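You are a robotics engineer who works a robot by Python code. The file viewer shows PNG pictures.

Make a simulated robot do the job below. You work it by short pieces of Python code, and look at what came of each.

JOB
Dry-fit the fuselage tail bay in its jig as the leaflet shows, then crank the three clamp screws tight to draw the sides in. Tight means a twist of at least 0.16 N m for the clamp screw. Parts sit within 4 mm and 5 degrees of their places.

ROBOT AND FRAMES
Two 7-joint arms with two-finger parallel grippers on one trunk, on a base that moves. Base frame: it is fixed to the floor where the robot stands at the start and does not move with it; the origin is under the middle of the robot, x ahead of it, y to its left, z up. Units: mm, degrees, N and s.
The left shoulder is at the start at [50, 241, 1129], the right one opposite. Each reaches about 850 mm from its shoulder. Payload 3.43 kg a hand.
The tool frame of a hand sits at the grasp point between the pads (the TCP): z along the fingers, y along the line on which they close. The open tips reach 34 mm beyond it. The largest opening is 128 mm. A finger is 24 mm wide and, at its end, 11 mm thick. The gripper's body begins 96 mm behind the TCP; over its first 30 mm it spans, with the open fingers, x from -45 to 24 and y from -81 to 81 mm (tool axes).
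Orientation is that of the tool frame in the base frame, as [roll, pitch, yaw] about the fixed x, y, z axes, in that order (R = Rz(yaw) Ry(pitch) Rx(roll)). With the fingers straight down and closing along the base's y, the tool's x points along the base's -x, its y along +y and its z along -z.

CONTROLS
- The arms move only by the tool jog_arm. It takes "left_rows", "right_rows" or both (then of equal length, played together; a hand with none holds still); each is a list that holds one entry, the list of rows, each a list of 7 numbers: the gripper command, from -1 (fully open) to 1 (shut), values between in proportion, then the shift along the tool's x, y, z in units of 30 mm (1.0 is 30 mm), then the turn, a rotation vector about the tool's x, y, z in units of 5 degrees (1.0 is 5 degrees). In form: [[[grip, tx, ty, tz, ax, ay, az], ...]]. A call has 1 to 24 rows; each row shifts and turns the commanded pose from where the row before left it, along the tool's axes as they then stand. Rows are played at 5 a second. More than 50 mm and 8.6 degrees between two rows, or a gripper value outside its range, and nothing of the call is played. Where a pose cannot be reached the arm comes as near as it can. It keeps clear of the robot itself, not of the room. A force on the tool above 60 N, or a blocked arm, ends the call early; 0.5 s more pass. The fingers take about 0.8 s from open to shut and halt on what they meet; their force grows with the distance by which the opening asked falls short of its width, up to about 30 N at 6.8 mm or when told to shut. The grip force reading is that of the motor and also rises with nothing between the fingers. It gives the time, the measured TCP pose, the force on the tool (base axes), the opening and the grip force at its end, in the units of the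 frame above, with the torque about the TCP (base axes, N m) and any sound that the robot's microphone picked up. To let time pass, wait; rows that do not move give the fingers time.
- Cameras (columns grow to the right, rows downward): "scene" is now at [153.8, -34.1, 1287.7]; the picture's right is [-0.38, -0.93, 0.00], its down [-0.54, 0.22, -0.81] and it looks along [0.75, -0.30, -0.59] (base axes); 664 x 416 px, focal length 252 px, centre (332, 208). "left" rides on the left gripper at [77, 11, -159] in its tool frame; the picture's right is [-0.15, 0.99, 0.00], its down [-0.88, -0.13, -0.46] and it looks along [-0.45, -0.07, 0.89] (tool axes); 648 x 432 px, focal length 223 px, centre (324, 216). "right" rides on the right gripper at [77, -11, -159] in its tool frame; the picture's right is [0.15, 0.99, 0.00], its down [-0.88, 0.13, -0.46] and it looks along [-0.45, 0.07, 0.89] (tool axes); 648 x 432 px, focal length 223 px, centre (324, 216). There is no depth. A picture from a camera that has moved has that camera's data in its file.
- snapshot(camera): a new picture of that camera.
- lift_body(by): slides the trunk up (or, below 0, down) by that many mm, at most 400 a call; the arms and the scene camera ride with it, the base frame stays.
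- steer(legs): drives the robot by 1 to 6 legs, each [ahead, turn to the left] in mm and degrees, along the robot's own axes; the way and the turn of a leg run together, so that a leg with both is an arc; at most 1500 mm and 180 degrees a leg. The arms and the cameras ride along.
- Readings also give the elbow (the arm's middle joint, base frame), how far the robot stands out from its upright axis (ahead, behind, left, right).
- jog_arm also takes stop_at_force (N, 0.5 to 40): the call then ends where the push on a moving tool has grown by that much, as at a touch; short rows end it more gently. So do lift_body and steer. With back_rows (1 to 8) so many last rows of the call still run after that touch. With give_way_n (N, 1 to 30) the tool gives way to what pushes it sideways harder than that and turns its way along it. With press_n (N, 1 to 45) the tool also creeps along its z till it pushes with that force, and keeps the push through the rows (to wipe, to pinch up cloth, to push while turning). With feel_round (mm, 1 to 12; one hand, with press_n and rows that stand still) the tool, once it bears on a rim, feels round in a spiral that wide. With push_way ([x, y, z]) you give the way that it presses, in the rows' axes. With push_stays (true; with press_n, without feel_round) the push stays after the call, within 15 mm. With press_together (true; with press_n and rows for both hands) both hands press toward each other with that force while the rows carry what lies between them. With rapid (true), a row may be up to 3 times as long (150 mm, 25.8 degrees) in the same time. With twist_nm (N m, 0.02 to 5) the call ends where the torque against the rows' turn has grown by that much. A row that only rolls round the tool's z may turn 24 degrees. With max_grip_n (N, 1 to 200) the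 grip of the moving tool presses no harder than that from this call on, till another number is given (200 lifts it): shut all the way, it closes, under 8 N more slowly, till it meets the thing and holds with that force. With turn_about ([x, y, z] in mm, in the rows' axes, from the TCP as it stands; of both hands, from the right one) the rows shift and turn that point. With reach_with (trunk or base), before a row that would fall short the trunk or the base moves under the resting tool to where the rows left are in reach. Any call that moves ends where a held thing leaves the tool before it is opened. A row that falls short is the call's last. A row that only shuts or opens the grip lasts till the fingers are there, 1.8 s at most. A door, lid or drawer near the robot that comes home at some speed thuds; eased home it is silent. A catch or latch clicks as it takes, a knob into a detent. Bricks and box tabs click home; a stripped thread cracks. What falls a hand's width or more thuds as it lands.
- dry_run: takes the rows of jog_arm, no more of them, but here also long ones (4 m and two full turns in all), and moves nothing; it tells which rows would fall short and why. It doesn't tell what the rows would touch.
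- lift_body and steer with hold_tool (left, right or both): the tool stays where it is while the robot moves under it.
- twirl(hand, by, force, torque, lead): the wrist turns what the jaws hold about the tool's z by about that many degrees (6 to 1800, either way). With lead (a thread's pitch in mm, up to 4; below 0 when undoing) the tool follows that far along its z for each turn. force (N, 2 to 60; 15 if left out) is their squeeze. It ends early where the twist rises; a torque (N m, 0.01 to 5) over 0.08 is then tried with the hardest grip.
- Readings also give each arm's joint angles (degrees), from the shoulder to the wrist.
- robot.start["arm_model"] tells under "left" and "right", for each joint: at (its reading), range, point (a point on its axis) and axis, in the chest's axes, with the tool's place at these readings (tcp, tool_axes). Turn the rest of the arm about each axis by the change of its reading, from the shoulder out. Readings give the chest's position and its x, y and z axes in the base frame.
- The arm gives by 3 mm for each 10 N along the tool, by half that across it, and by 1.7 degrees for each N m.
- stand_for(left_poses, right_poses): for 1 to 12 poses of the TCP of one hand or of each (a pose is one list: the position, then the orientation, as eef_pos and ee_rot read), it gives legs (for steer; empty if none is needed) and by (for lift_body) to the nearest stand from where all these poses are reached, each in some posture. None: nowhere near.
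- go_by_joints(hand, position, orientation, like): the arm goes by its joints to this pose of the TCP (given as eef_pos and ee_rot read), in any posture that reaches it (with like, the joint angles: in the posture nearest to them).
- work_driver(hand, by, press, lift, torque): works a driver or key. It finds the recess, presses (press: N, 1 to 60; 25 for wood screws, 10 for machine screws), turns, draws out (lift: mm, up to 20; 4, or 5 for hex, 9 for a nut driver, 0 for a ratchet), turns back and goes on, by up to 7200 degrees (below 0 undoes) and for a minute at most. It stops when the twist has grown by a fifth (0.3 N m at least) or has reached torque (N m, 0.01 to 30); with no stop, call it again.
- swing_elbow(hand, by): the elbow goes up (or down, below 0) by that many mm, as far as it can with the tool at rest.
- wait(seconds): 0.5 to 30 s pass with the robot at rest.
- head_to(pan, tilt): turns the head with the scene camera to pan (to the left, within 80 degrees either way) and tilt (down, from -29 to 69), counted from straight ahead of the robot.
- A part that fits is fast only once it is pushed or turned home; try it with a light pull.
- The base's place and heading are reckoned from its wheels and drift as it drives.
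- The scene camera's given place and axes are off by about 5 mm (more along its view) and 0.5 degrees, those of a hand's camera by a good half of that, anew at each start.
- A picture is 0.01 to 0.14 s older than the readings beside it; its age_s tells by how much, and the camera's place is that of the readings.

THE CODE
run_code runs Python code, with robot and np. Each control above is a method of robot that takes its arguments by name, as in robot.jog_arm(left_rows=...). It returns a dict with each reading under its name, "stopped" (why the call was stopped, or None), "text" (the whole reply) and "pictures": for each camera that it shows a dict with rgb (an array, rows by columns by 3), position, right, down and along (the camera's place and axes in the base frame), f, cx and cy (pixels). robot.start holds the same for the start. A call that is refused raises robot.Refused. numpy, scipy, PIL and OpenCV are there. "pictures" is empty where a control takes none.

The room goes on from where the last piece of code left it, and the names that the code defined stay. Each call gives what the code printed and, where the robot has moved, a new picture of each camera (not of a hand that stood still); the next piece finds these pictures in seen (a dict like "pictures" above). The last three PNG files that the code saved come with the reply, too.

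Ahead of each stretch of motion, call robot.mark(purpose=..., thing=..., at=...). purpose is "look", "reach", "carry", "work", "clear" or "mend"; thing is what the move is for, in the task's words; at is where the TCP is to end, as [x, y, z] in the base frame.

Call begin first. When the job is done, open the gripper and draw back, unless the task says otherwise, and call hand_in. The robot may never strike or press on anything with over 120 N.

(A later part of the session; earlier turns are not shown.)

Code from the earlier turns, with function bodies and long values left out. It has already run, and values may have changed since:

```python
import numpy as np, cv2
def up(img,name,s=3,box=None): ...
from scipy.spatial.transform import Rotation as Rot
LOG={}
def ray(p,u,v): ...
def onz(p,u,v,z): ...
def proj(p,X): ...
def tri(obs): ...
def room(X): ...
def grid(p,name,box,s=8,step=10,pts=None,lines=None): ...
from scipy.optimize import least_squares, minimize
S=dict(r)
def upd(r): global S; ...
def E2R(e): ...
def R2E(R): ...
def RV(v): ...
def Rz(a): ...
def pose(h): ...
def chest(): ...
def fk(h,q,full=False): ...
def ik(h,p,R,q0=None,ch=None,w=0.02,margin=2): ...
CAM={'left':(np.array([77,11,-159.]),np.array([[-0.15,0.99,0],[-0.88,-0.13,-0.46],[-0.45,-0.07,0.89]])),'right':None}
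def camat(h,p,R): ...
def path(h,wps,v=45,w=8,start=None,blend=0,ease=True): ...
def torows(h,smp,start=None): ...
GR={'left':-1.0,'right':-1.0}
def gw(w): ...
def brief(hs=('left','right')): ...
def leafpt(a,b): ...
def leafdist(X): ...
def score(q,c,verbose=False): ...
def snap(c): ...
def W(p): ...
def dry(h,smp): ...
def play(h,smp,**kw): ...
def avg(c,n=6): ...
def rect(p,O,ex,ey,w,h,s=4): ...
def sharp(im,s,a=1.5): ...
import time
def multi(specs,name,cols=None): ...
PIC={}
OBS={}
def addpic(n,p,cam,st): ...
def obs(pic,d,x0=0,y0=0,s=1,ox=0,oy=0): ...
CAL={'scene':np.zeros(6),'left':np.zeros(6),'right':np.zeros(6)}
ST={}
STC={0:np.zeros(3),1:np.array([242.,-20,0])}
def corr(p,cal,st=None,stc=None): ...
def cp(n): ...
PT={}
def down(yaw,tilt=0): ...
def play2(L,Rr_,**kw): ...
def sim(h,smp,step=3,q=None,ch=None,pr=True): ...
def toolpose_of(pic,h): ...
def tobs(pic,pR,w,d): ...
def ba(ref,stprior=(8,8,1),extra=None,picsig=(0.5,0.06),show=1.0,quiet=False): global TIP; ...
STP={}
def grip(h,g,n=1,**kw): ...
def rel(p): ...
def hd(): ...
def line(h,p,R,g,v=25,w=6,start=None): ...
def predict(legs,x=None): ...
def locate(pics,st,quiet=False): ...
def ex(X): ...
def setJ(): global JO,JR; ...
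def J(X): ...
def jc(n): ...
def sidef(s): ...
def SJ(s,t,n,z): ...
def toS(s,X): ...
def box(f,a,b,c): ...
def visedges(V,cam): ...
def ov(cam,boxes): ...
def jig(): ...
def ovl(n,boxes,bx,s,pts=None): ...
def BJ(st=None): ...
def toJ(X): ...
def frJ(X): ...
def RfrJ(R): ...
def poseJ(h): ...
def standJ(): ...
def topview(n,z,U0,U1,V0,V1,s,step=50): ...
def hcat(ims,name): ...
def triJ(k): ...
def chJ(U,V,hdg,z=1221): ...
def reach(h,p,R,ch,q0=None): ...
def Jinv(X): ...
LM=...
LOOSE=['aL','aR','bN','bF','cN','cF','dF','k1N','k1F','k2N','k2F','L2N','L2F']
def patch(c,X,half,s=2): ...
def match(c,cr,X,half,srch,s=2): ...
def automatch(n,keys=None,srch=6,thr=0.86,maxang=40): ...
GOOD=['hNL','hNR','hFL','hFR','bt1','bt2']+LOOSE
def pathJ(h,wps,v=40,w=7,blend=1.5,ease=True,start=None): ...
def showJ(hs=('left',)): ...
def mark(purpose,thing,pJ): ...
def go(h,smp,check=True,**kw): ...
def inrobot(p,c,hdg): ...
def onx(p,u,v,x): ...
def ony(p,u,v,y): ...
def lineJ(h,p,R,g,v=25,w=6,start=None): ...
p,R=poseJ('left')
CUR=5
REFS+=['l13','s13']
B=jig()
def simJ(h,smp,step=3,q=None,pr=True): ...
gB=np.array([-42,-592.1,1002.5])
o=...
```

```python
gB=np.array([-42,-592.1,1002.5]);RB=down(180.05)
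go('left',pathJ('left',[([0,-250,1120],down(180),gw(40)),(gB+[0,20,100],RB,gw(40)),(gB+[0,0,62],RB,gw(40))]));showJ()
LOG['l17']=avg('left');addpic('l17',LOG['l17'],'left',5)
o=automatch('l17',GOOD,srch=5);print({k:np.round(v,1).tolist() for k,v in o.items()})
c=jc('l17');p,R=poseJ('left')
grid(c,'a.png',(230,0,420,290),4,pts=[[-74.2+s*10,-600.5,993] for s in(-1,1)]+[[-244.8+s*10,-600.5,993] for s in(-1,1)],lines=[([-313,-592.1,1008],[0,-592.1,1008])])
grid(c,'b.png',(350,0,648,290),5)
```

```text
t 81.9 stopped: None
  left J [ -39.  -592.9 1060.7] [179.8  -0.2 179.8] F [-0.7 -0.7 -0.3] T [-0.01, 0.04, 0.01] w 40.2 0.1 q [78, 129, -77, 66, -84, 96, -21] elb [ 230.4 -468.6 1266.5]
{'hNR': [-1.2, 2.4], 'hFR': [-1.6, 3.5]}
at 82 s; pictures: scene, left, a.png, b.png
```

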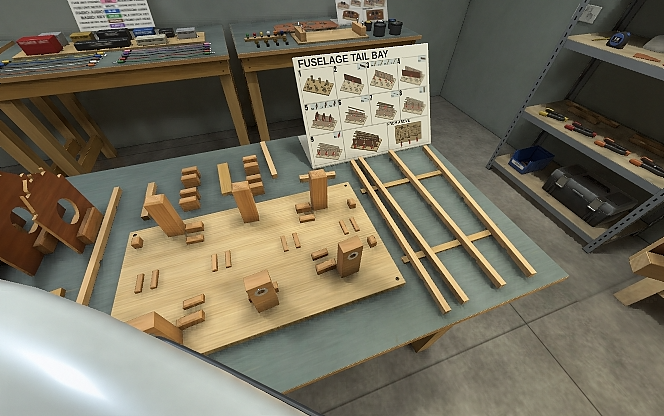

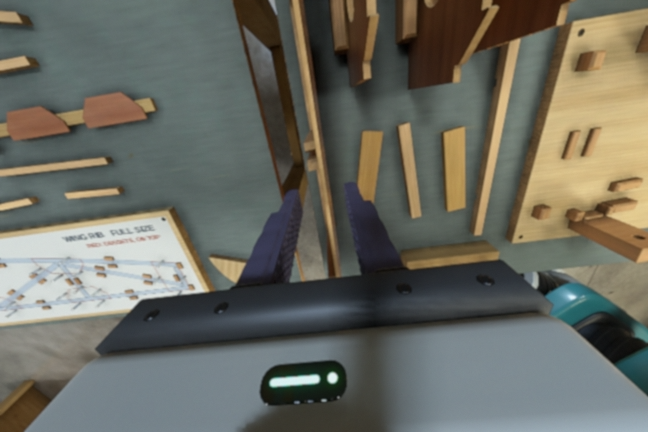

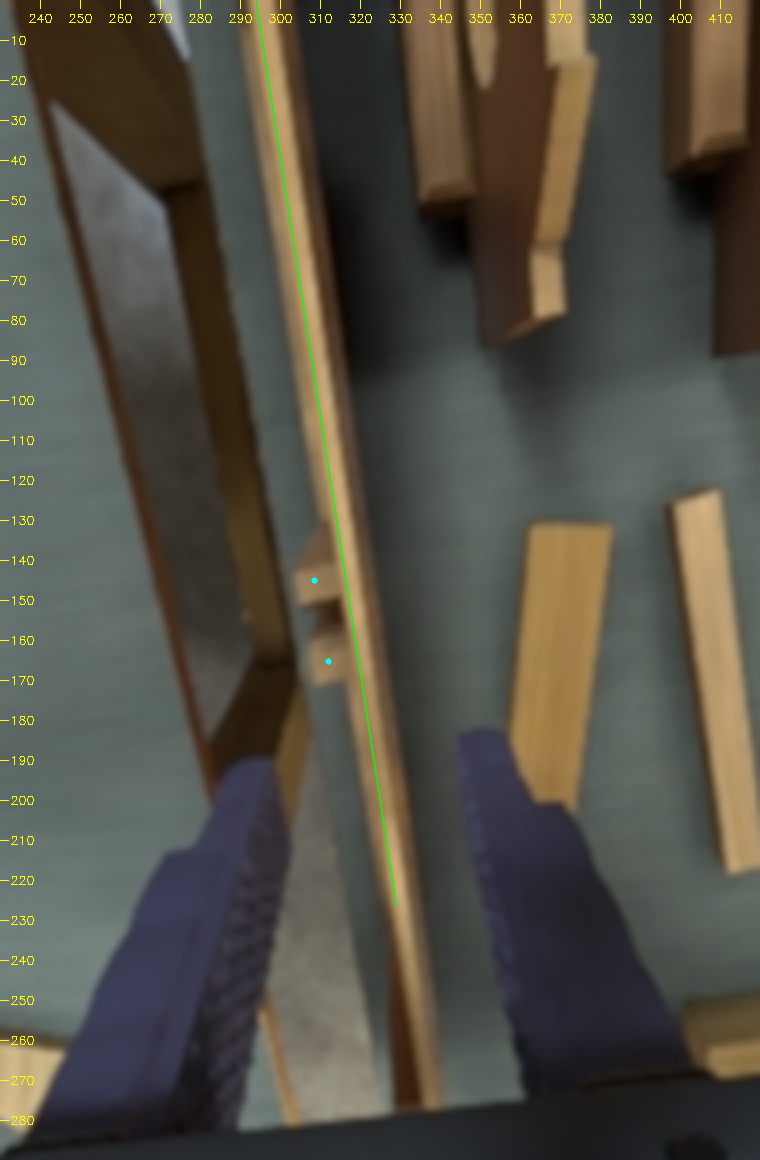

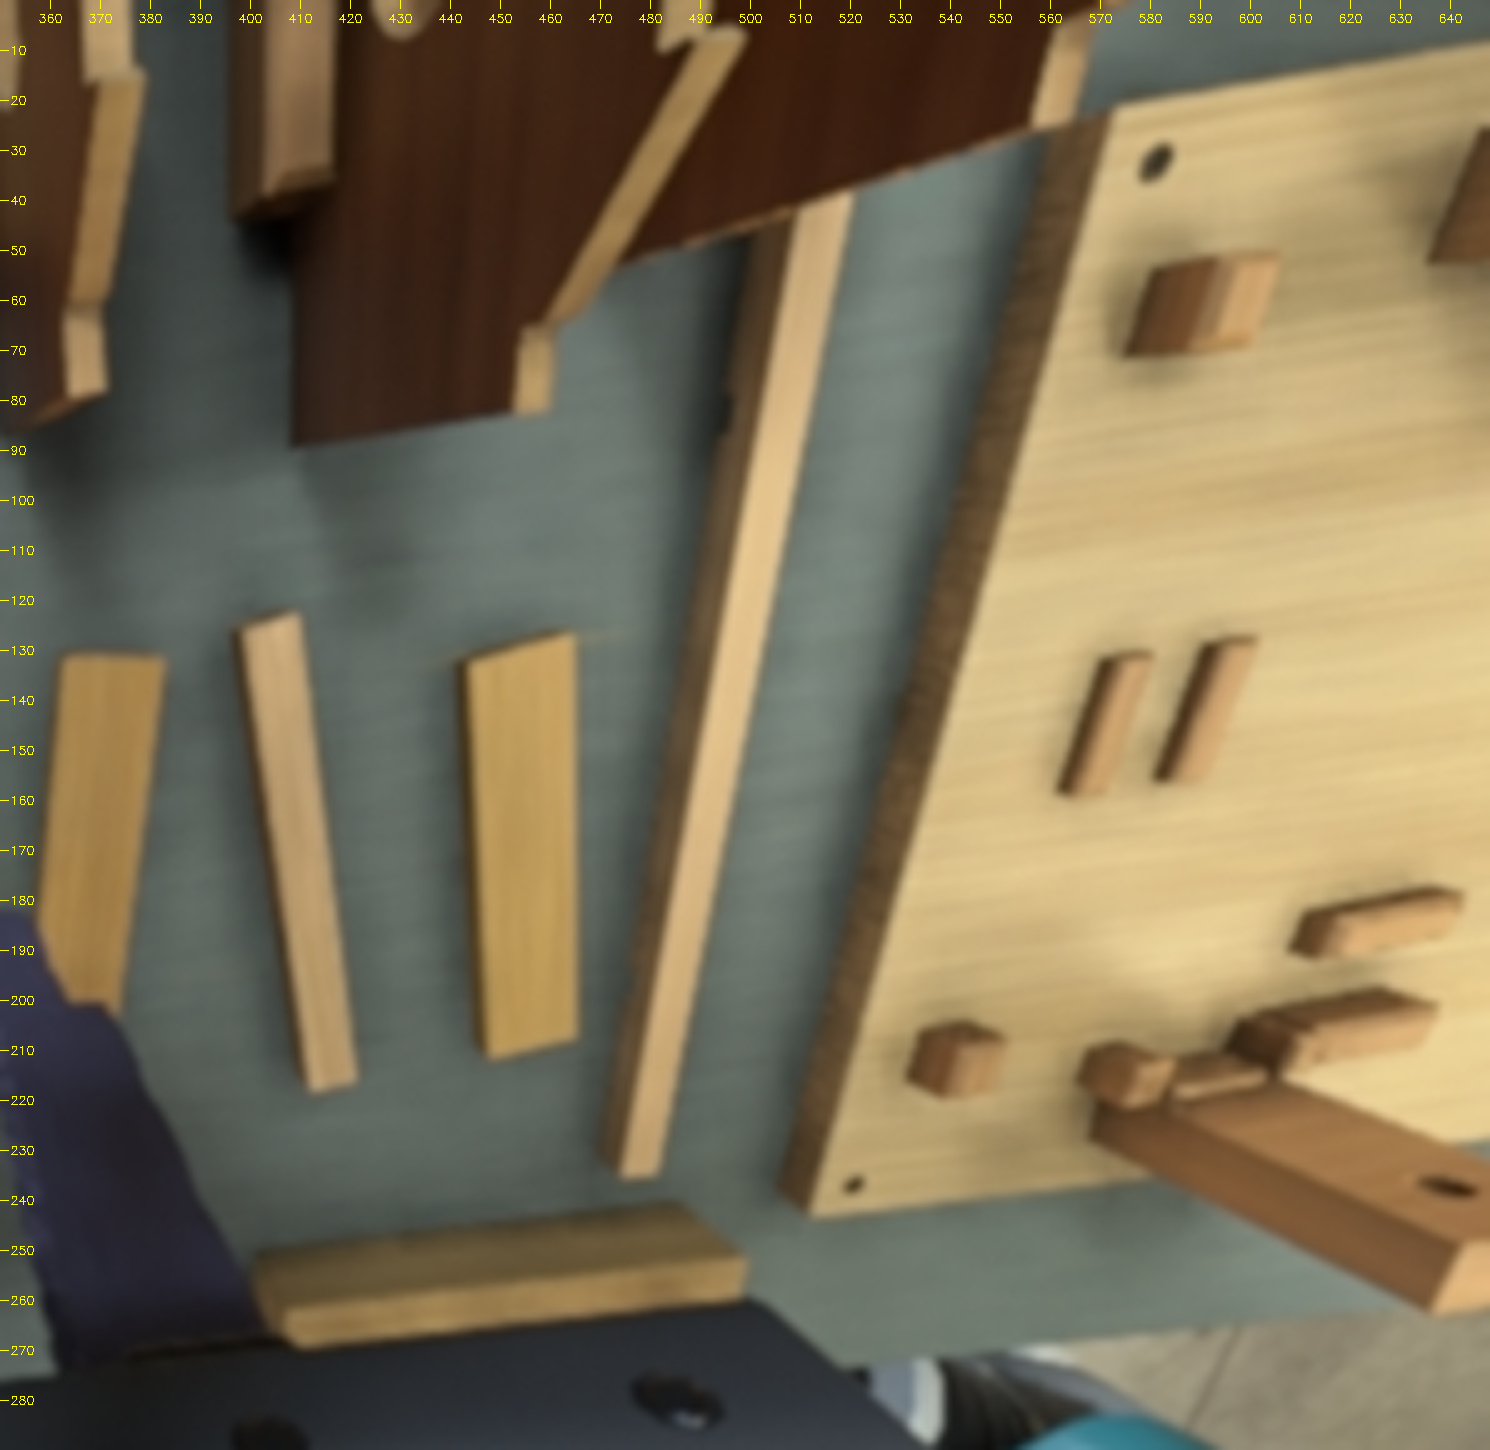

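```python
obs('l17',dict(k2N=(522,647),k2F=(533,1050),dF=(333,1088),L2F=(640,1178),hNR=(1157,162),hFR=(853,1185),dN=(271,621),k3N=(114,657),FbSF=(536,370),FcSF=(85,354),c4a=(1114,724),c4b=(1214,709)),350,0,5)
obs('l10',dict(dN=(541,412),k3N=(666,382)),470,0,6)
obs('l12',dict(k3N=(330,124),k3F=(159,310)),200,0,4)
obs('l13',dict(dN=(115,644),k3N=(56,653),k3F=(60,843)),60,0,3.5)
def pnp(n,prior=(3,0.4),keys=None):
    c0=jc(n);ks=[k for (a,k) in OBS if a==n and k in PT and (keys is None or k in keys)]
    X=np.array([J(PT[k]) for k in ks]);uv=np.array([OBS[(n,k)] for k in ks])
    def mk(x):
        Q=RV(x[3:]);return dict(c0,position=c0['position']+x[:3],right=Q@c0['right'],down=Q@c0['down'],along=Q@c0['along'])
    s=least_squares(lambda x:np.r_[(proj(mk(x),X)-uv).ravel()/.35,x/np.repeat(prior,3)],np.zeros(6),loss='soft_l1',f_scale=2)
    with np.printoptions(precision=2): print(n,'d',s.x,'n',len(ks),'rms',np.sqrt(np.mean(s.fun[:-6]**2))*.35)
    return mk(s.x)
for n in('l17','l16','l13','l12','l10'): pnp(n)
p,R=toolpose_of(LOG['l17'],'left');print(toJ(p),R2E(BJ()[0]@R))
x=robot.snapshot(camera='left');print(x.keys(),x['text'])
```

```text
l17 d [-0.1   0.8   0.91 -0.35 -0.03 -0.34] n 9 rms 0.4157599034942648
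l16 d [-0.09 -0.64 -0.44  0.04 -0.    0.01] n 8 rms 0.16765381671717558
l13 d [-0.19 -0.43 -0.8  -0.    0.11  0.04] n 16 rms 0.16429942315608356
l12 d [ 0.17  0.49 -0.01 -0.06 -0.1  -0.02] n 38 rms 0.2815834434257453
l10 d [ 0.75 -0.62  1.38  0.02  0.12  0.01] n 46 rms 0.22376696795116524
[ -41.5 -593.2 1060.8] [179.9  -0.1 180. ]
dict_keys(['stopped', 'text', 'taken', 'pictures']) taken
at 82 s; pictures: none, as the robot has not moved
```

```python
def settle(*hs):
    for h in hs:
        time.sleep(0.3)
        p,R=toolpose_of(snap(h),h);S[h+'_eef_pos']=list(p);S[h+'_ee_rot']=list(R2E(R))
def look(h,n,st=None,k=5):
    time.sleep(0.5);LOG[n]=avg(h,k);addpic(n,LOG[n],h,CUR)
    if h!='scene':
        p,R=toolpose_of(LOG[n],h);S[h+'_eef_pos']=list(p);S[h+'_ee_rot']=list(R2E(R));LOG[n]['tool']=poseJ(h)
    return jc(n)
settle('left')
gB=np.array([-42,-590.8,1002.5])
go('left',lineJ('left',gB,RB,gw(26),v=18));showJ();settle('left');showJ()
```

```text
t 83.2 stopped: None
  left J [ -40.9 -591.  1002.8] [ 179.9   -0.2 -179.7] F [-0.8  0.  -0.7] T [-0.03, 0.01, -0.03] w 26.3 0.0 q [84, 129, -88, 68, -86, 89, -19] elb [ 232.6 -471.5 1241.5]
t 83.2 stopped: None
  left J [ -42.6 -590.8 1001.2] [ 180.    -0.  -179.6] F [-0.8  0.  -0.7] T [-0.03, 0.01, -0.03] w 26.3 0.0 q [84, 129, -88, 68, -86, 89, -19] elb [ 232.6 -471.5 1241.5]
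at 83 s; pictures: scene, left
```

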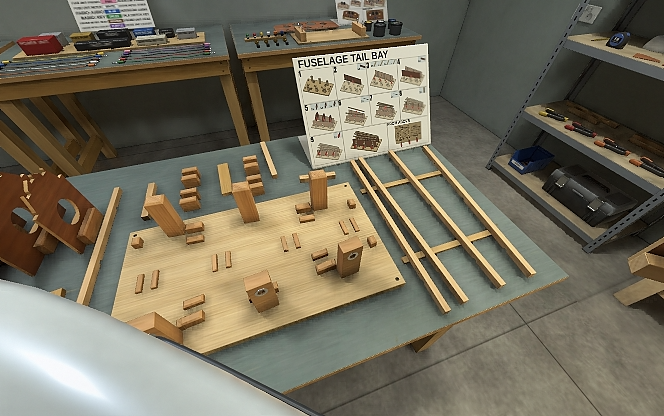

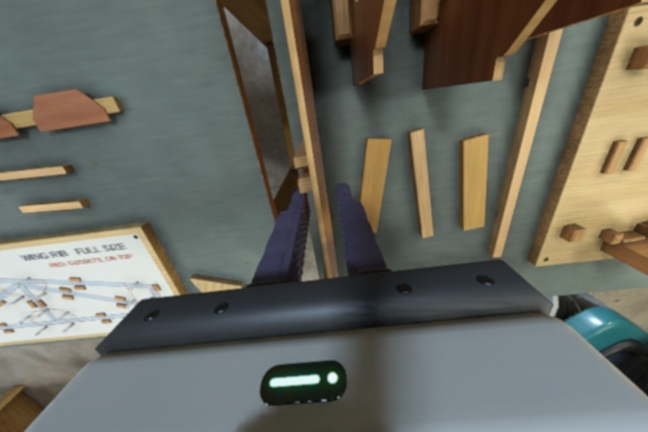

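```python
grip('left',1.0);showJ()
cB0=look('left','l18');holdB=LOG['l18']['tool'];print(holdB[0],R2E(holdB[1]))
p,R=holdB
RP=down(265.0);pl=SJ(-1,-7.2+(p[0]+74.4),84.0,p[2]-860);print(pl)
mark("carry","back side",pl)
smp=pathJ('left',[(p+[0,0,60],R,1),(p+[-3,15,200],down(182),1),(pl+[0,-80,182],down(258),1),(pl+[2,0,125],RP,1)],v=40,w=6.5,blend=1.5)
print(len(smp));o=simJ('left',smp,4)
print(robot.dry_run(left_rows=[torows('left',smp[:24])])['text'])
```

```text
t 83.9 stopped: None
  left J [ -41.4 -590.7 1003. ] [-179.8    0.4 -179.8] F [-0.3 -0.2  0.4] T [-0.04, -0.01, -0.05] w 3.7 30.0 q [84, 129, -88, 68, -86, 89, -19] elb [ 231.9 -470.1 1245.1]
[ -44.8 -589.8 1002.9] [-179.8    0.3 -179.7]
[ -91.7   29.7 1018.9]
22
0 [ 82 128 -84  67 -85  92 -19] 0.0 tcp [ -45. -590. 1025.] elb [ 229. -469. 1251.]
4 [ 64 127 -56  60 -82 109 -18] 0.0 tcp [ -48. -570. 1173.] elb [ 212. -454. 1312.]
8 [ 60 130 -47  85 -72 110  27] 0.0 tcp [ -59. -440. 1202.] elb [ 221. -450. 1330.]
12 [ 45 126 -30 101 -61 104  78] 0.0 tcp [ -72. -283. 1202.] elb [ 179. -428. 1358.]
16 [  9 131  -1 103 -49  89 117] 0.0 tcp [ -85. -127. 1201.] elb [ 120. -346. 1427.]
20 [-19 145  14  98 -39  73 142] 0.0 tcp [ -90.   15. 1154.] elb [  75. -226. 1461.]
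21 [-22 145  17  98 -40  73 145] 0.0 tcp [ -90.   30. 1144.] elb [  65. -217. 1455.]
every row is in reach
at 84 s; pictures: scene, left
```

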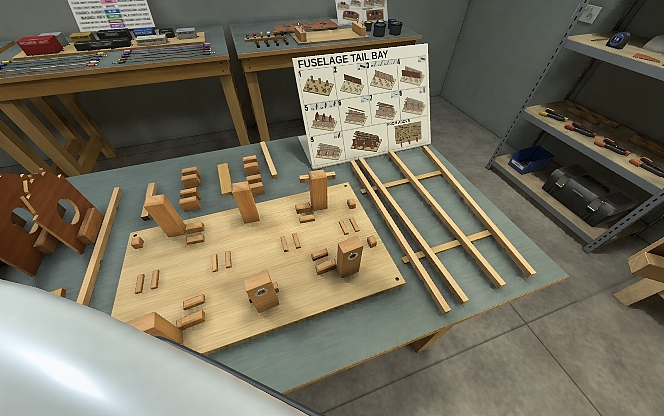

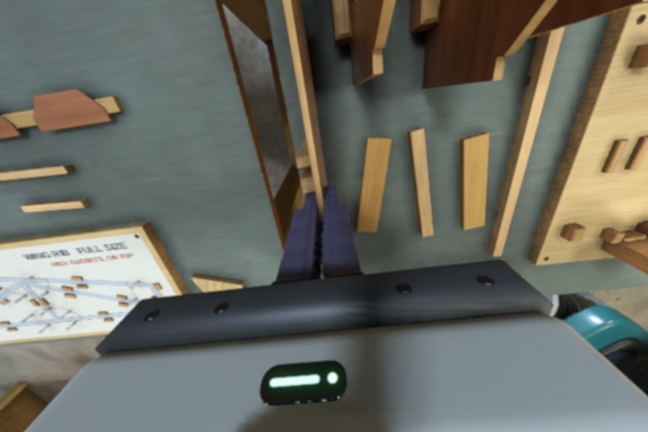

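```python
D=[('l0',[367.8,-58.2,1219.9],[-179.9,0,180]),('l2',[595.2,-138.3,1314.8],[179.9,.1,170.4]),('l3',[657.1,20.6,1154.4],[-173.8,29.2,5.0]),('l7',[566.7,-285.0,1154.6],[-173.5,29.3,-39.8]),('l8',[497.0,-523.5,950.1],[-179.8,-20.2,-98.0]),('l9',[493.8,-544.9,898.2],[179.7,-19.8,-97.4]),('l10',[655.6,-223.1,1214.1],[179.9,-20.1,-9.0]),('l12',[995.0,-519.5,1214.3],[179.7,-20.1,-147.2]),('l13',[906.7,-173.7,1214.0],[179.8,-20.1,172.1]),('l14',[981.3,34.6,918.4],[-179.8,-19.7,168.0]),
('r0',[249.2,-361.9,1174.1],[-179.9,-.1,-179.9]),('r2',[425.2,-419.4,1270.2],[179.9,0,170.4]),('r3',[425.2,-419.4,1270.2],[179.9,0,170.4]),('r4',[454.6,-529.1,1068.1],[-180,.1,80.7]),('r5',[450.7,-531.4,1001.6],[-179.9,.1,80.6]),('r6',[451.0,-530.1,1051.6],[-180,.3,80.7]),('r12',[1200.1,100.4,1313.5],[179.9,.1,-102.5]),('r13',[1465.2,162.3,1313.0],[179.9,.1,-143.3])]
for n,p_,e in D:
    c=LOG[n];R_=E2R(e);A=R_.T@np.array([c['right'],c['down'],c['along']]).T
    h='left' if n[0]=='l' else 'right'
    with np.printoptions(precision=2): print(n,R_.T@(c['position']-p_),np.degrees(Rot.from_matrix(CAM[h][1]@A).as_rotvec()))
for i in range(4):
    c=snap('left');print(c['position'],np.round(c['along'],4).tolist());time.sleep(.4)
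print(seen['left']['position'],LOG['l18']['position'])
```

```text
l0 [  76.1    12.42 -160.32] [-0. -0.  0.]
l2 [  77.43   11.78 -159.22] [ 0.12 -0.02 -0.13]
l3 [  77.54   10.7  -159.99] [ 0.05  0.1  -0.09]
l7 [  75.8    11.57 -158.62] [ 0.04  0.07 -0.06]
l8 [  76.48   11.94 -159.54] [ 0.03 -0.04 -0.15]
l9 [  75.74   12.06 -160.47] [-0.11 -0.06  0.09]
l10 [  76.43   10.82 -158.89] [ 0.16 -0.07  0.1 ]
l12 [  78.96   10.86 -159.74] [ 0.    0.07 -0.13]
l13 [  77.46   12.24 -160.2 ] [ 0.03 -0.01  0.04]
l14 [  76.36   11.11 -157.73] [ 0.22  0.05 -0.18]
r0 [  78.1   -13.04 -160.34] [ 0. -0.  0.]
r2 [  75.86  -11.13 -159.02] [ 0.07 -0.2  -0.28]
r3 [  76.06  -11.17 -159.12] [ 0.05 -0.18 -0.28]
r4 [  76.18  -10.8  -160.83] [ 0.05 -0.21 -0.12]
r5 [  76.23  -10.82 -161.21] [ 0.05 -0.09 -0.14]
r6 [  75.06  -11.21 -158.1 ] [ 0.12 -0.16 -0.1 ]
r12 [  78.44  -11.95 -159.36] [ 0.02 -0.07 -0.06]
r13 [  76.02  -12.07 -160.05] [ 0.05 -0.04 -0.14]
[ 649.4 -812.6 1162.8] [0.432, -0.1609, -0.8874]
[ 649.4 -812.6 1162.8] [0.432, -0.1609, -0.8874]
[ 649.4 -812.6 1162.8] [0.432, -0.1609, -0.8874]
[ 649.4 -812.6 1162.8] [0.432, -0.1609, -0.8874]
[ 649.4 -812.6 1162.8] [ 649.4 -812.6 1162.8]
at 84 s; pictures: none, as the robot has not moved
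```

```python
for h,pre,off in(('left','l',[77,11,-159.]),('right','r',[77,-11,-159.])):
    As=[E2R(e).T@np.array([LOG[n]['right'],LOG[n]['down'],LOG[n]['along']]).T for n,_,e in D if n[0]==pre]
    CAM[h]=(np.array(off),Rot.from_matrix(np.array(As)).mean().as_matrix().T)
RAW={}
def upd(r):
    global S
    S={**S,**{k:v for k,v in r.items() if k!='pictures'}}; S['stopped']=r.get('stopped')
    for h in('left','right'):
        if h+'_eef_pos' in r: RAW[h]=(np.array(r[h+'_eef_pos'],float),E2R(r[h+'_ee_rot']))
    return r
def fuse(h,pic):
    p,R=toolpose_of(pic,h);p2,R2=RAW[h]
    if np.linalg.norm(p-p2)>5: print('pose sources differ',p-p2);p2,R2=p,R
    p=(p+p2)/2;R=Rot.from_matrix(np.array([R,R2])).mean().as_matrix()
    S[h+'_eef_pos']=list(p);S[h+'_ee_rot']=list(R2E(R));return p,R
def settle(*hs):
    for h in hs: fuse(h,snap(h))
def look(h,n,k=5):
    time.sleep(0.2);pic=avg(h,k)
    if h!='scene':
        p,R=fuse(h,pic);c=camat(h,p,R);pic=dict(pic,position=c['position'],right=c['right'],down=c['down'],along=c['along'],tool=(p,R))
    LOG[n]=pic;addpic(n,pic,h,CUR);return jc(n)
def toolcam(n):
    """calibrated camera of picture n in the tool's frame"""
    e=PIC[n];c=corr(e['p'],CAL[e['cam']]);p,R=e['p']['tool']
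    return dict(c,position=R.T@(c['position']-p),right=R.T@c['right'],down=R.T@c['down'],along=R.T@c['along'])
RAW['left']=(frJ([-41.4,-590.7,1003.0]),RfrJ(E2R([-179.8,.4,-179.8])))
look('left','l18');p,R=poseJ('left');holdB=(p,R);print(p,R2E(R))
pl=SJ(-1,-7.2+(p[0]+74.3),84.0,p[2]-860);print(pl)
smp=pathJ('left',[(p+[0,0,60],R,1),(p+[-3,15,200],down(182),1),(pl+[0,-80,182],down(258),1),(pl+[2,0,125],RP,1)],v=40,w=6.5,blend=1.5)
go('left',smp);showJ()
cl=look('left','l19');cs=look('scene','s19')
```

```text
[ -42.6 -589.5 1003.6] [-179.8    0.4 -179.8]
[ -91.5   31.8 1019.6]
t 88.9 stopped: None
  left J [ -86.6   32.8 1144.2] [179.9   0.4 -95.2] F [-0.2 -0.5 -3. ] T [0.1, 0.02, -0.04] w 3.4 30.4 q [-26, 138, 27, 98, -48, 78, 151] elb [  42.3 -235.6 1428. ]
at 89 s; pictures: scene, left
```

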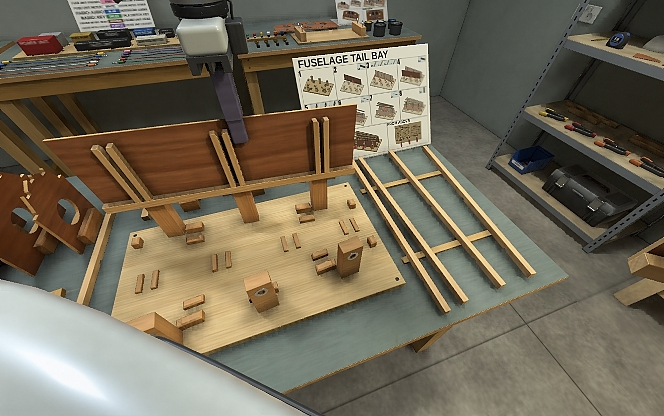

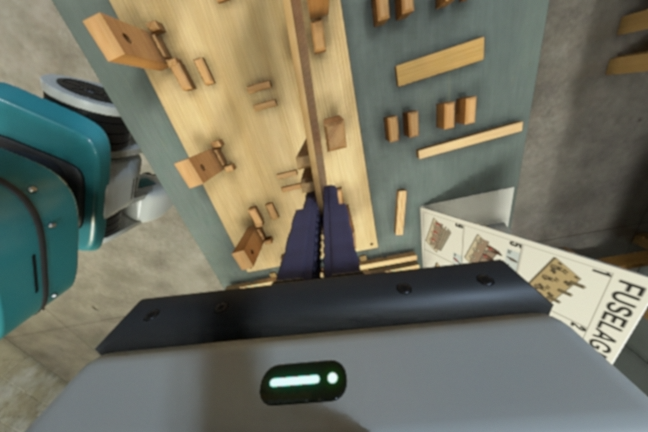

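```python
def panel(O,A):
    """O: middle of bottom edge of ply's mid plane; A columns: t, n(outward), z"""
    f=lambda t,n,z:O+A@np.array([t,n,z],float)
    B=[box(f,(-240,240),(-2.2,2.2),(0,148)),box(f,(-240,240),(-14,-2.2),(0,14.3))]
    for s in(-170.6,0,170.6):
        for k in(-1,1): B.append(box(f,(s+k*5.5,s+k*14.3),(-14,-2.2),(14.3,133)))
    return B
p0,R0=holdB
inB=(R0.T@(np.array([-74.3,p0[1],860])-p0),R0.T@np.array([[1,0,0],[0,1,0],[0,0,1.]]).T)
inB=(np.array([inB[0][0],0,inB[0][2]]),RV([0,np.degrees(np.arctan2(inB[1][0,2],-inB[1][2,2]))*-1,0])@np.array([[-1,0,0],[0,1,0],[0,0,-1.]]).T)
print(inB, R0.T@np.array([0,0,1.]))
p,R=poseJ('left');O,A=p+R@inB[0],R@inB[1];print('panel',toS(-1,O),R2E(sidef(-1).T@A))
o=automatch('l19',GOOD,srch=5);print({k:np.round(v,1).tolist() for k,v in o.items()});pnp('l19',(1,.1))
o=automatch('s19',LM+LOOSE,srch=5,maxang=25);pnp('s19',(2,.2))
Bp=panel(O,A)
multi([ovl('s19',Bp,(35,95,365,220),5)],'a.png')
multi([ovl('l19',Bp[:2]+Bp[4:6]+jig(),(235,0,385,260),5)],'b.png')
```

```text
(array([ 32.6,   0. , 143.4]), array([[-1.,  0., -0.],
       [ 0.,  1.,  0.],
       [ 0.,  0., -1.]])) [-0. -0. -1.]
panel [ -5.4  80.2 124.3] [ 0.   0.  -0.2]
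{'hNL': [3.0, 0.6], 'aL': [2.4, 1.2], 'aR': [3.2, -0.3], 'bN': [2.9, 0.9], 'bF': [1.0, 1.3], 'k1N': [3.8, 1.2], 'k1F': [1.9, 0.1]}
l19 d [-1.08 -0.22  0.43 -0.06  0.13  0.07] n 7 rms 0.3931817651088736
s19 d [ 0.91  1.76  0.7   0.   -0.12  0.01] n 19 rms 0.2911602338417424
at 89 s; pictures: a.png, b.png
```

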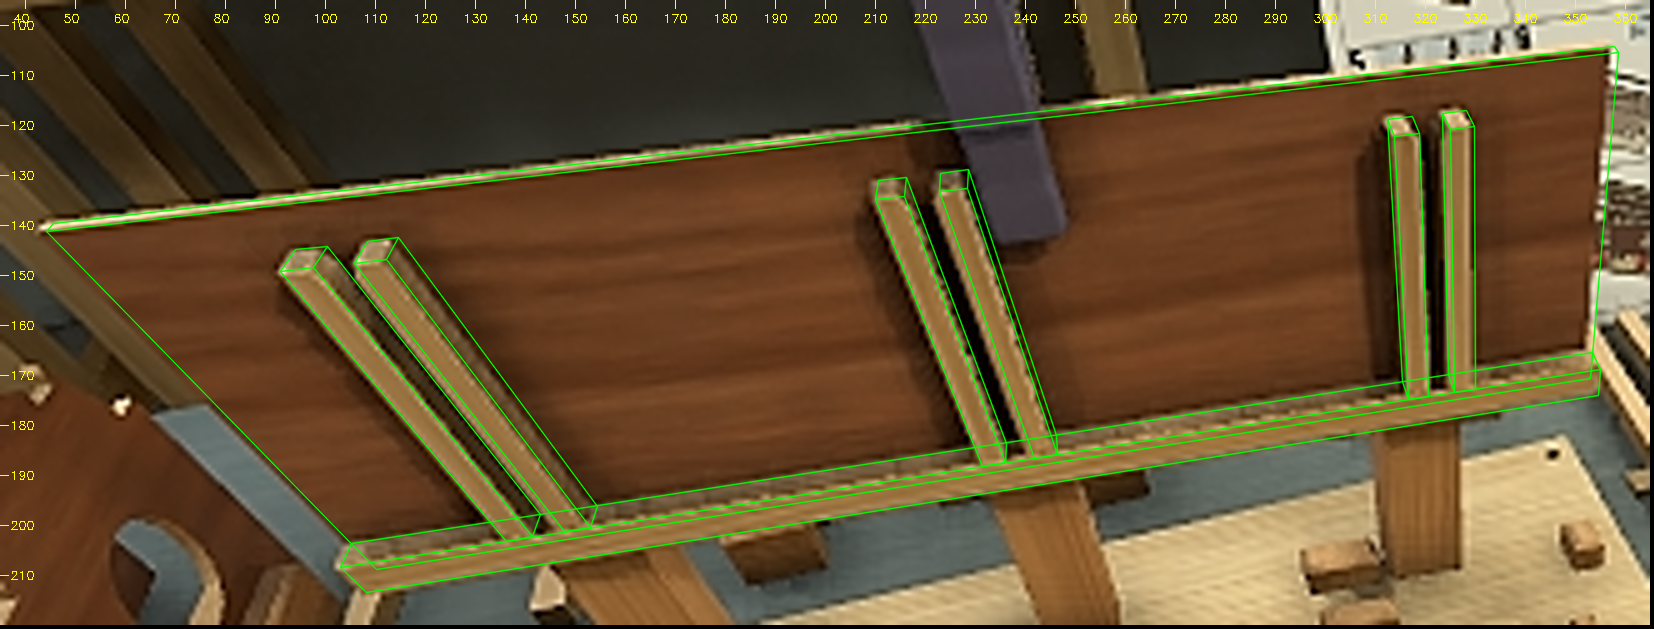

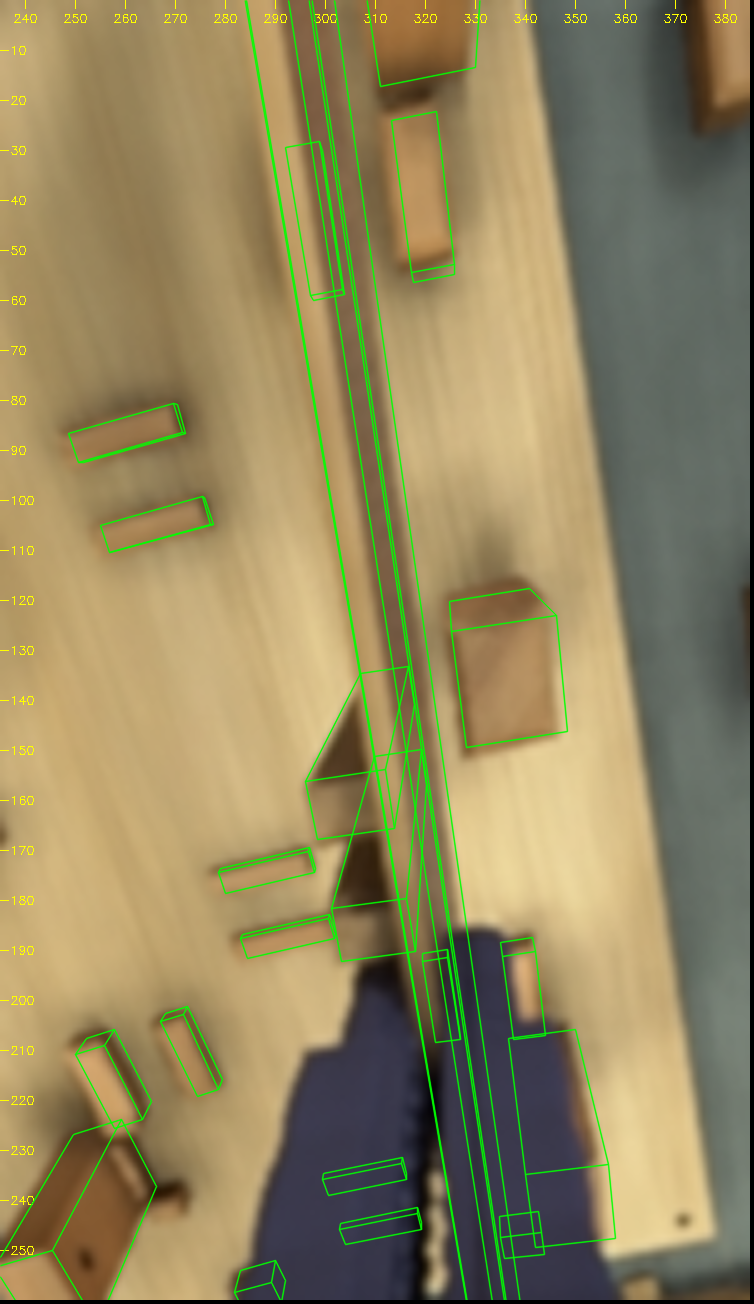

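```python
def toolfor(inh,O,A):
    R=A@inh[1].T;return O-R@inh[0],R
Ab=sidef(-1)
pT,RT=toolfor(inB,SJ(-1,-7.2,83.0,21),Ab);print(pT,R2E(RT))
go('left',pathJ('left',[(pT+[0,0,85],RT,1),(pT,RT,1)],v=18,w=3,blend=0.5),stop_at_force=8);showJ()
cl=look('left','l20');cs=look('scene','s20')
p,R=poseJ('left');O,A=p+R@inB[0],R@inB[1];print('panel',toS(-1,O),R2E(sidef(-1).T@A))
o=automatch('l20',GOOD,srch=5);print({k:np.round(v,1).tolist() for k,v in o.items()})
o=automatch('s20',LM+LOOSE,srch=5,maxang=25);cs2=pnp('s20',(2,.2))
Bp=panel(O,A)
multi([(cs,(120,205,215,260),9),(cs,(285,175,370,235),9),ovl(cs2,Bp[1:2]+jig()[:6],(120,205,215,260),9),ovl(cs2,Bp[1:2]+jig()[:6],(285,175,370,235),9)],'a.png',2)
multi([(cl,(235,0,385,200),6),ovl(cl,Bp[:2]+jig(),(235,0,385,200),6)],'b.png')
```

```text
[ -90.5   31.7 1040.6] [-180.     0.4  -95. ]
t 93.4 stopped: None
  left J [ -92.4   29.6 1041.8] [179.9  -0.1 -94.8] F [-0.3 -0.6 -2.1] T [0.1, 0.03, 0.03] w 3.4 30.1 q [-35, 137, 23, 104, -56, 64, 155] elb [  18.5 -220.4 1401.6]
panel [-10.4  84.5  22.5] [0.1 0.5 0.2]
{'aR': [1.7, -1.1], 'bN': [2.0, 0.6], 'bF': [0.8, 0.9], 'k1N': [2.1, 0.1], 'k1F': [2.1, -0.1]}
s20 d [ 1.3   1.45  0.62 -0.   -0.06 -0.05] n 10 rms 0.2681368928647665
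at 93 s; pictures: scene, left, a.png, b.png
```

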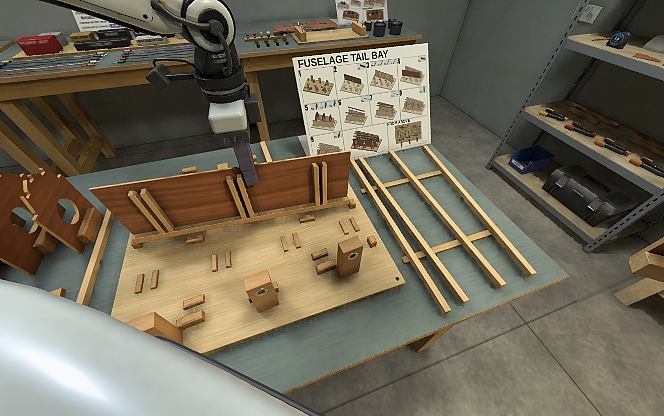

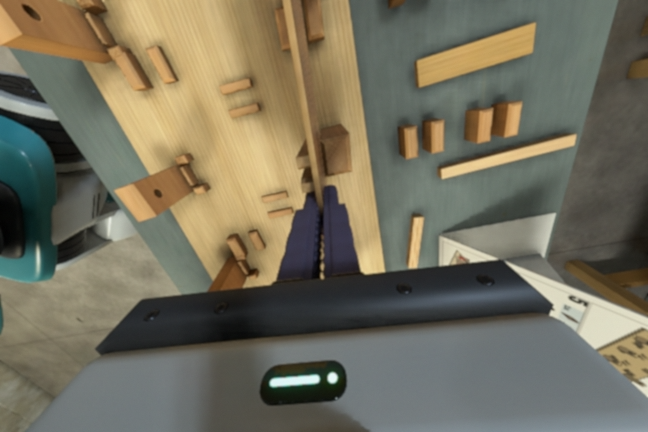

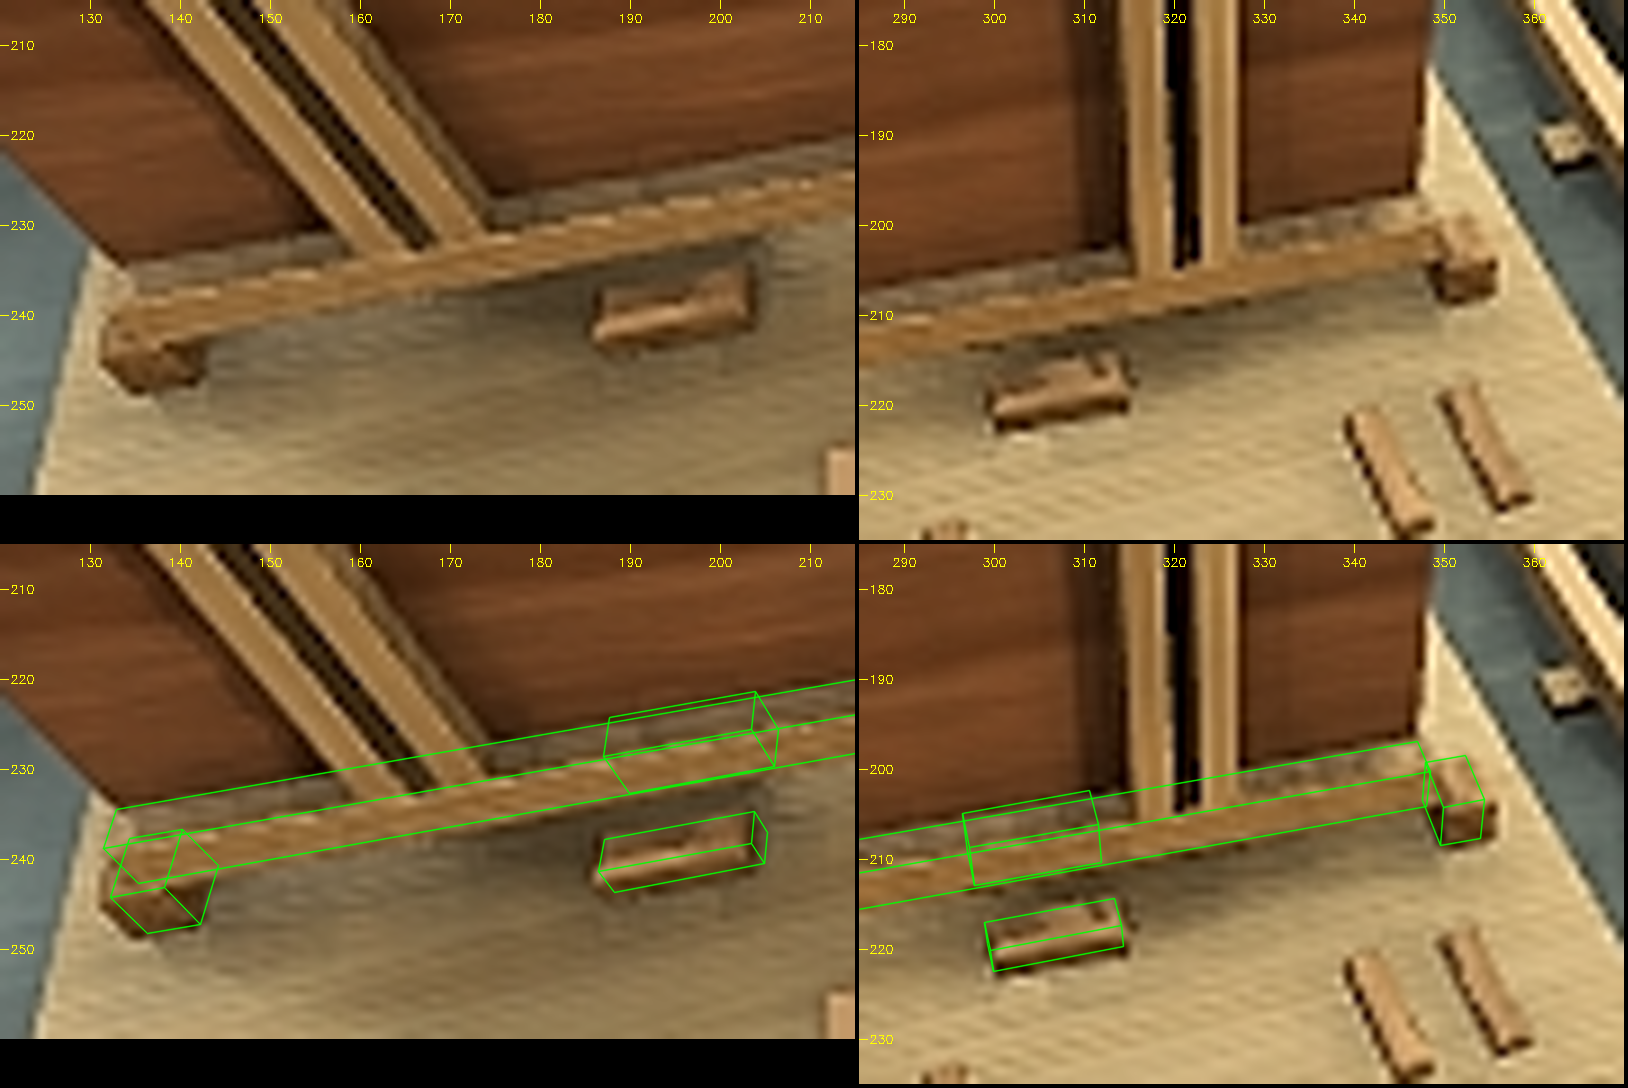

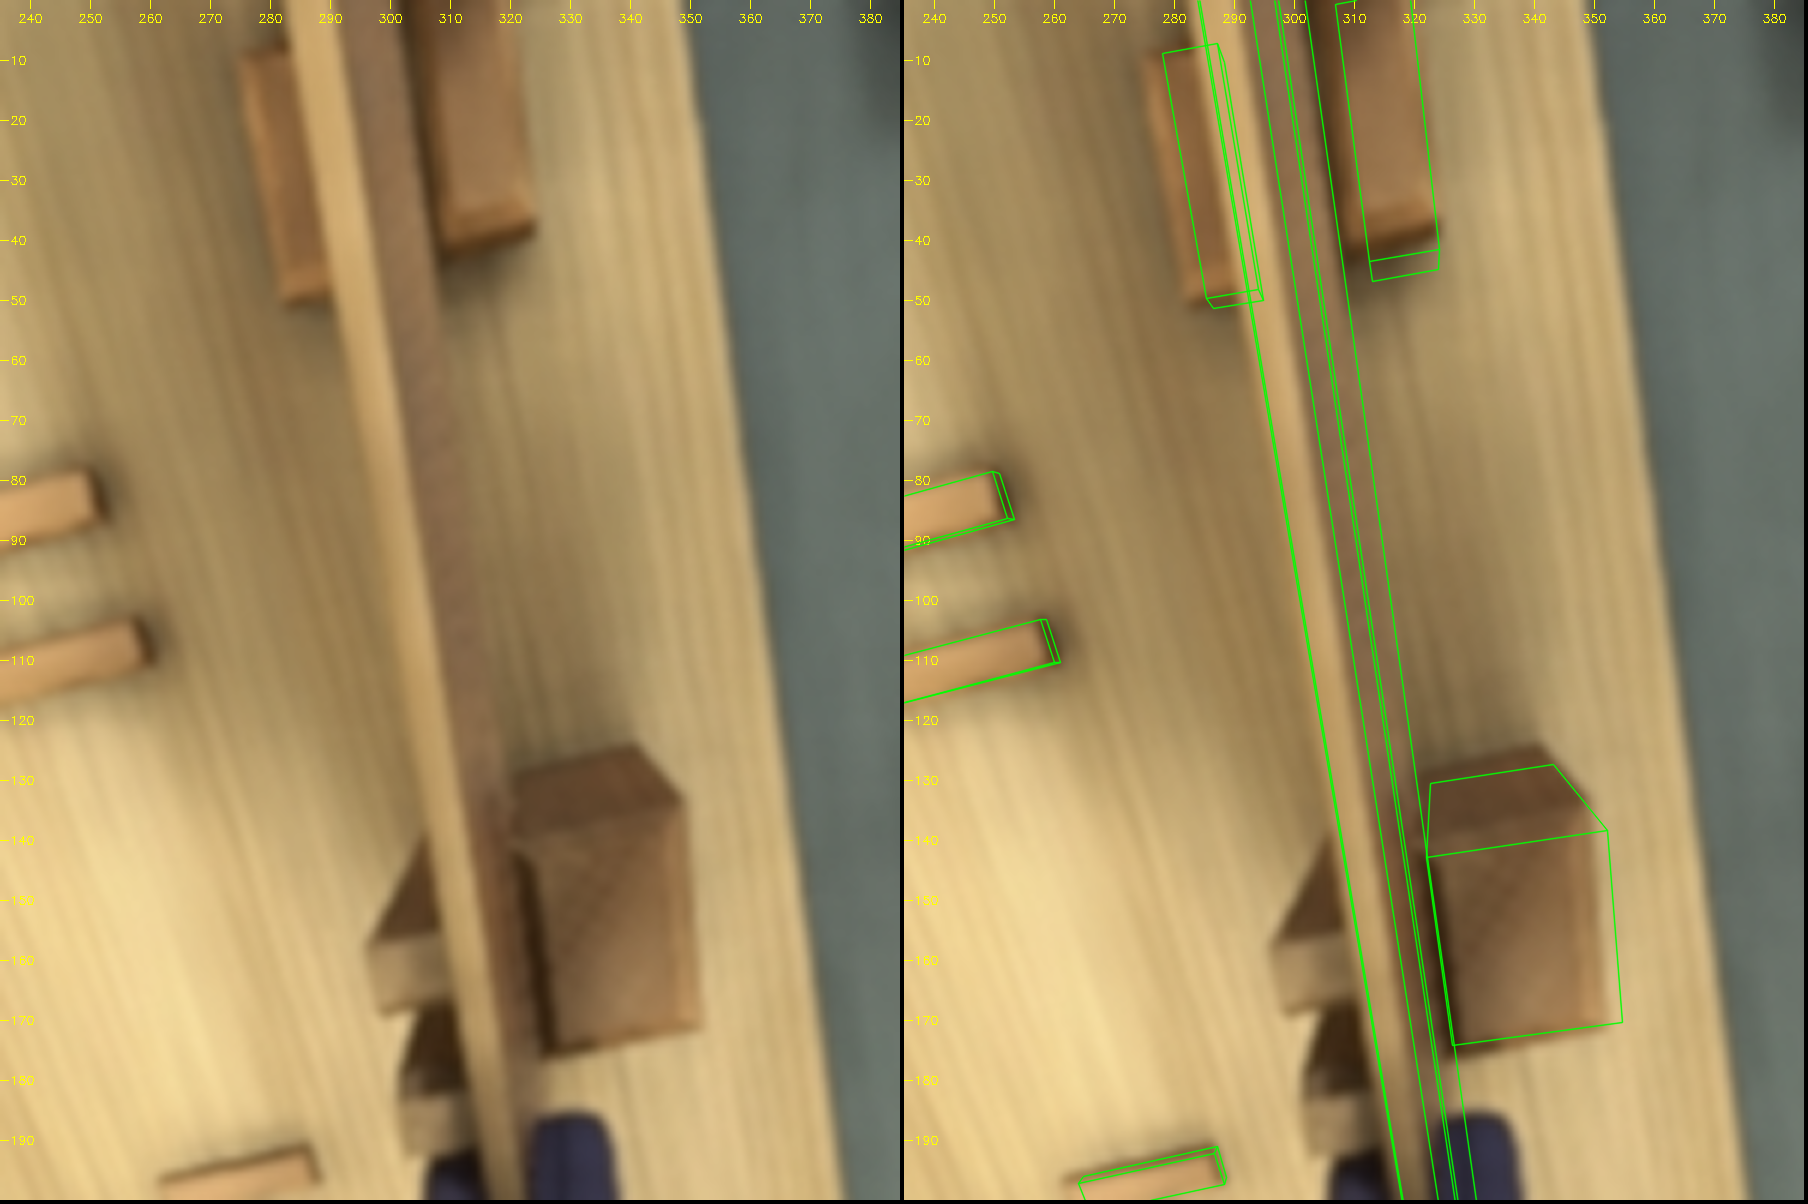

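```python
CMD={}
def cmd(h): return CMD[h] if h in CMD else pose(h)
def cmdJ(h): p,R=cmd(h);return toJ(p),BJ()[0]@R
def after(h,smp,r):
    m=fuse(h,r['pictures'][h] if h in r.get('pictures',{}) else snap(h))
    if r['stopped']: CMD[h]=m;return
    p,R=smp[-1][:2];d=m[0]-p;dr=np.degrees(Rot.from_matrix(m[1]@R.T).as_rotvec())
    with np.printoptions(precision=2): print(' dev',h,BJ()[0]@d,BJ()[0]@dr)
    k=0.35 if np.linalg.norm(d)<5 else 1
    CMD[h]=(p+k*d,RV(k*dr)@R)
def play(h,smp,**kw):
    r=None;st=cmd(h)
    for i in range(0,len(smp),24):
        rows=torows(h,smp[i:i+24],start=st if i==0 else smp[i-1][:2])
        r=upd(robot.jog_arm(**{h+'_rows':[rows]},**kw));GR[h]=rows[-1][0]
        if r['stopped']: break
    after(h,smp,r);return r
def go(h,smp,**kw):
    t=robot.dry_run(**{h+'_rows':[torows(h,smp[:24],start=cmd(h))]})['text']
    if 'every row' not in t: print('NOT PLAYED:',t);return False
    play(h,smp,**kw);return S['stopped'] is None
_pathJ,_lineJ=pathJ,lineJ
def pathJ(h,wps,start=None,**kw): return _pathJ(h,wps,start=start if start is not None else cmdJ(h),**kw)
def lineJ(h,p,R,g,start=None,**kw): return _lineJ(h,p,R,g,start=start if start is not None else cmdJ(h),**kw)
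def showJ(hs=('left',)):
    print('t',S['t'],'stopped:',(S['stopped'] or '')[:60])
    for h in hs:
        p,R=poseJ(h);print(' ',h,'J',p,R2E(R),'F',BJ()[0]@np.array(S[h+'_wrist_force']),'T',np.round(BJ()[0]@np.array(S[h+'_ft_torque']),2).tolist(),'w',S[h+'_width'],S[h+'_grip_force'],'q',np.round(S[h+'_joint angles']).astype(int).tolist(),'elb',np.round(toJ(S[h+'_elbow'])))
    for l in S['text'].split('\n'):
        if not (l.startswith(('left_','right_','t:','trunk tr','robot x','stands out','chest','head pan','stopped in')) or 'joints allow' in l): print('  |',l)
p1_,R1_=toolfor(inB,SJ(-1,-7.8,83.9,17),Ab);p2_,R2_=toolfor(inB,SJ(-1,-7.8,83.9,-3),Ab)
smp=lineJ('left',p1_,R1_,1,v=4)+lineJ('left',p2_,R2_,1,v=3,start=(p1_,R1_))
play('left',smp,stop_at_force=5);showJ()
p,R=poseJ('left');O,A=p+R@inB[0],R@inB[1];print('panel',toS(-1,O),R2E(sidef(-1).T@A))
```

```text
t 95.8 stopped: stopped in row 9 (left hand): the force on the tool changed 
  left J [ -92.    31.5 1021.8] [179.9   0.2 -95.1] F [-0.6 -0.4 -1.8] T [-0.01, 0.06, -0.08] w 3.4 30.0 q [-37, 137, 22, 104, -57, 60, 156] elb [  13. -216. 1399.]
panel [-7.8 84.8  2.3] [ 0.1  0.2 -0.1]
at 96 s; pictures: scene, left
```

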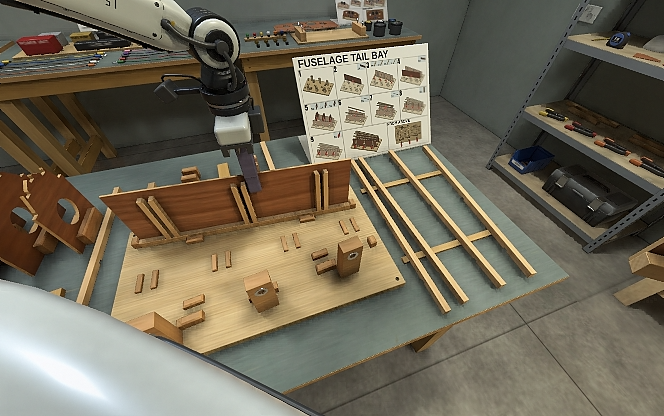

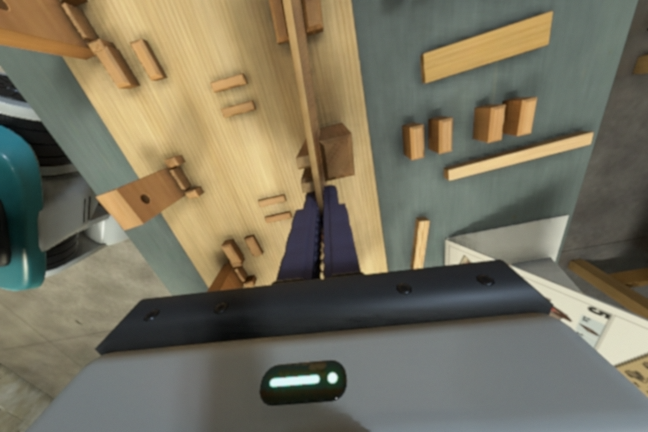

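```python
p,R=cmdJ('left')
play('left',lineJ('left',p+Ab[:,1]*1.0+[0,0,-2.6],R,1,v=2));showJ()
cl=look('left','l21');cs=look('scene','s21')
p,R=poseJ('left');O,A=p+R@inB[0],R@inB[1];print('panel',toS(-1,O),R2E(sidef(-1).T@A))
multi([(cs,(120,205,215,260),9),(cs,(285,175,370,235),9),(cl,(255,0,375,60),7),(cl,(280,115,375,190),7)],'a.png',2)
```

```text
dev left [1.09 0.93 3.01] [ 0.07 -0.14 -0.01]
t 96.5 stopped: 
  left J [ -91.9   32.6 1022.3] [180.    0.3 -95.1] F [ 1.1 -0.7  4.9] T [-0.27, -0.06, -0.03] w 3.4 29.9 q [-38, 137, 22, 104, -57, 60, 155] elb [  13. -214. 1397.]
panel [-6.6 84.5  2.7] [ 0.   0.1 -0.1]
at 97 s; pictures: scene, a.png
```

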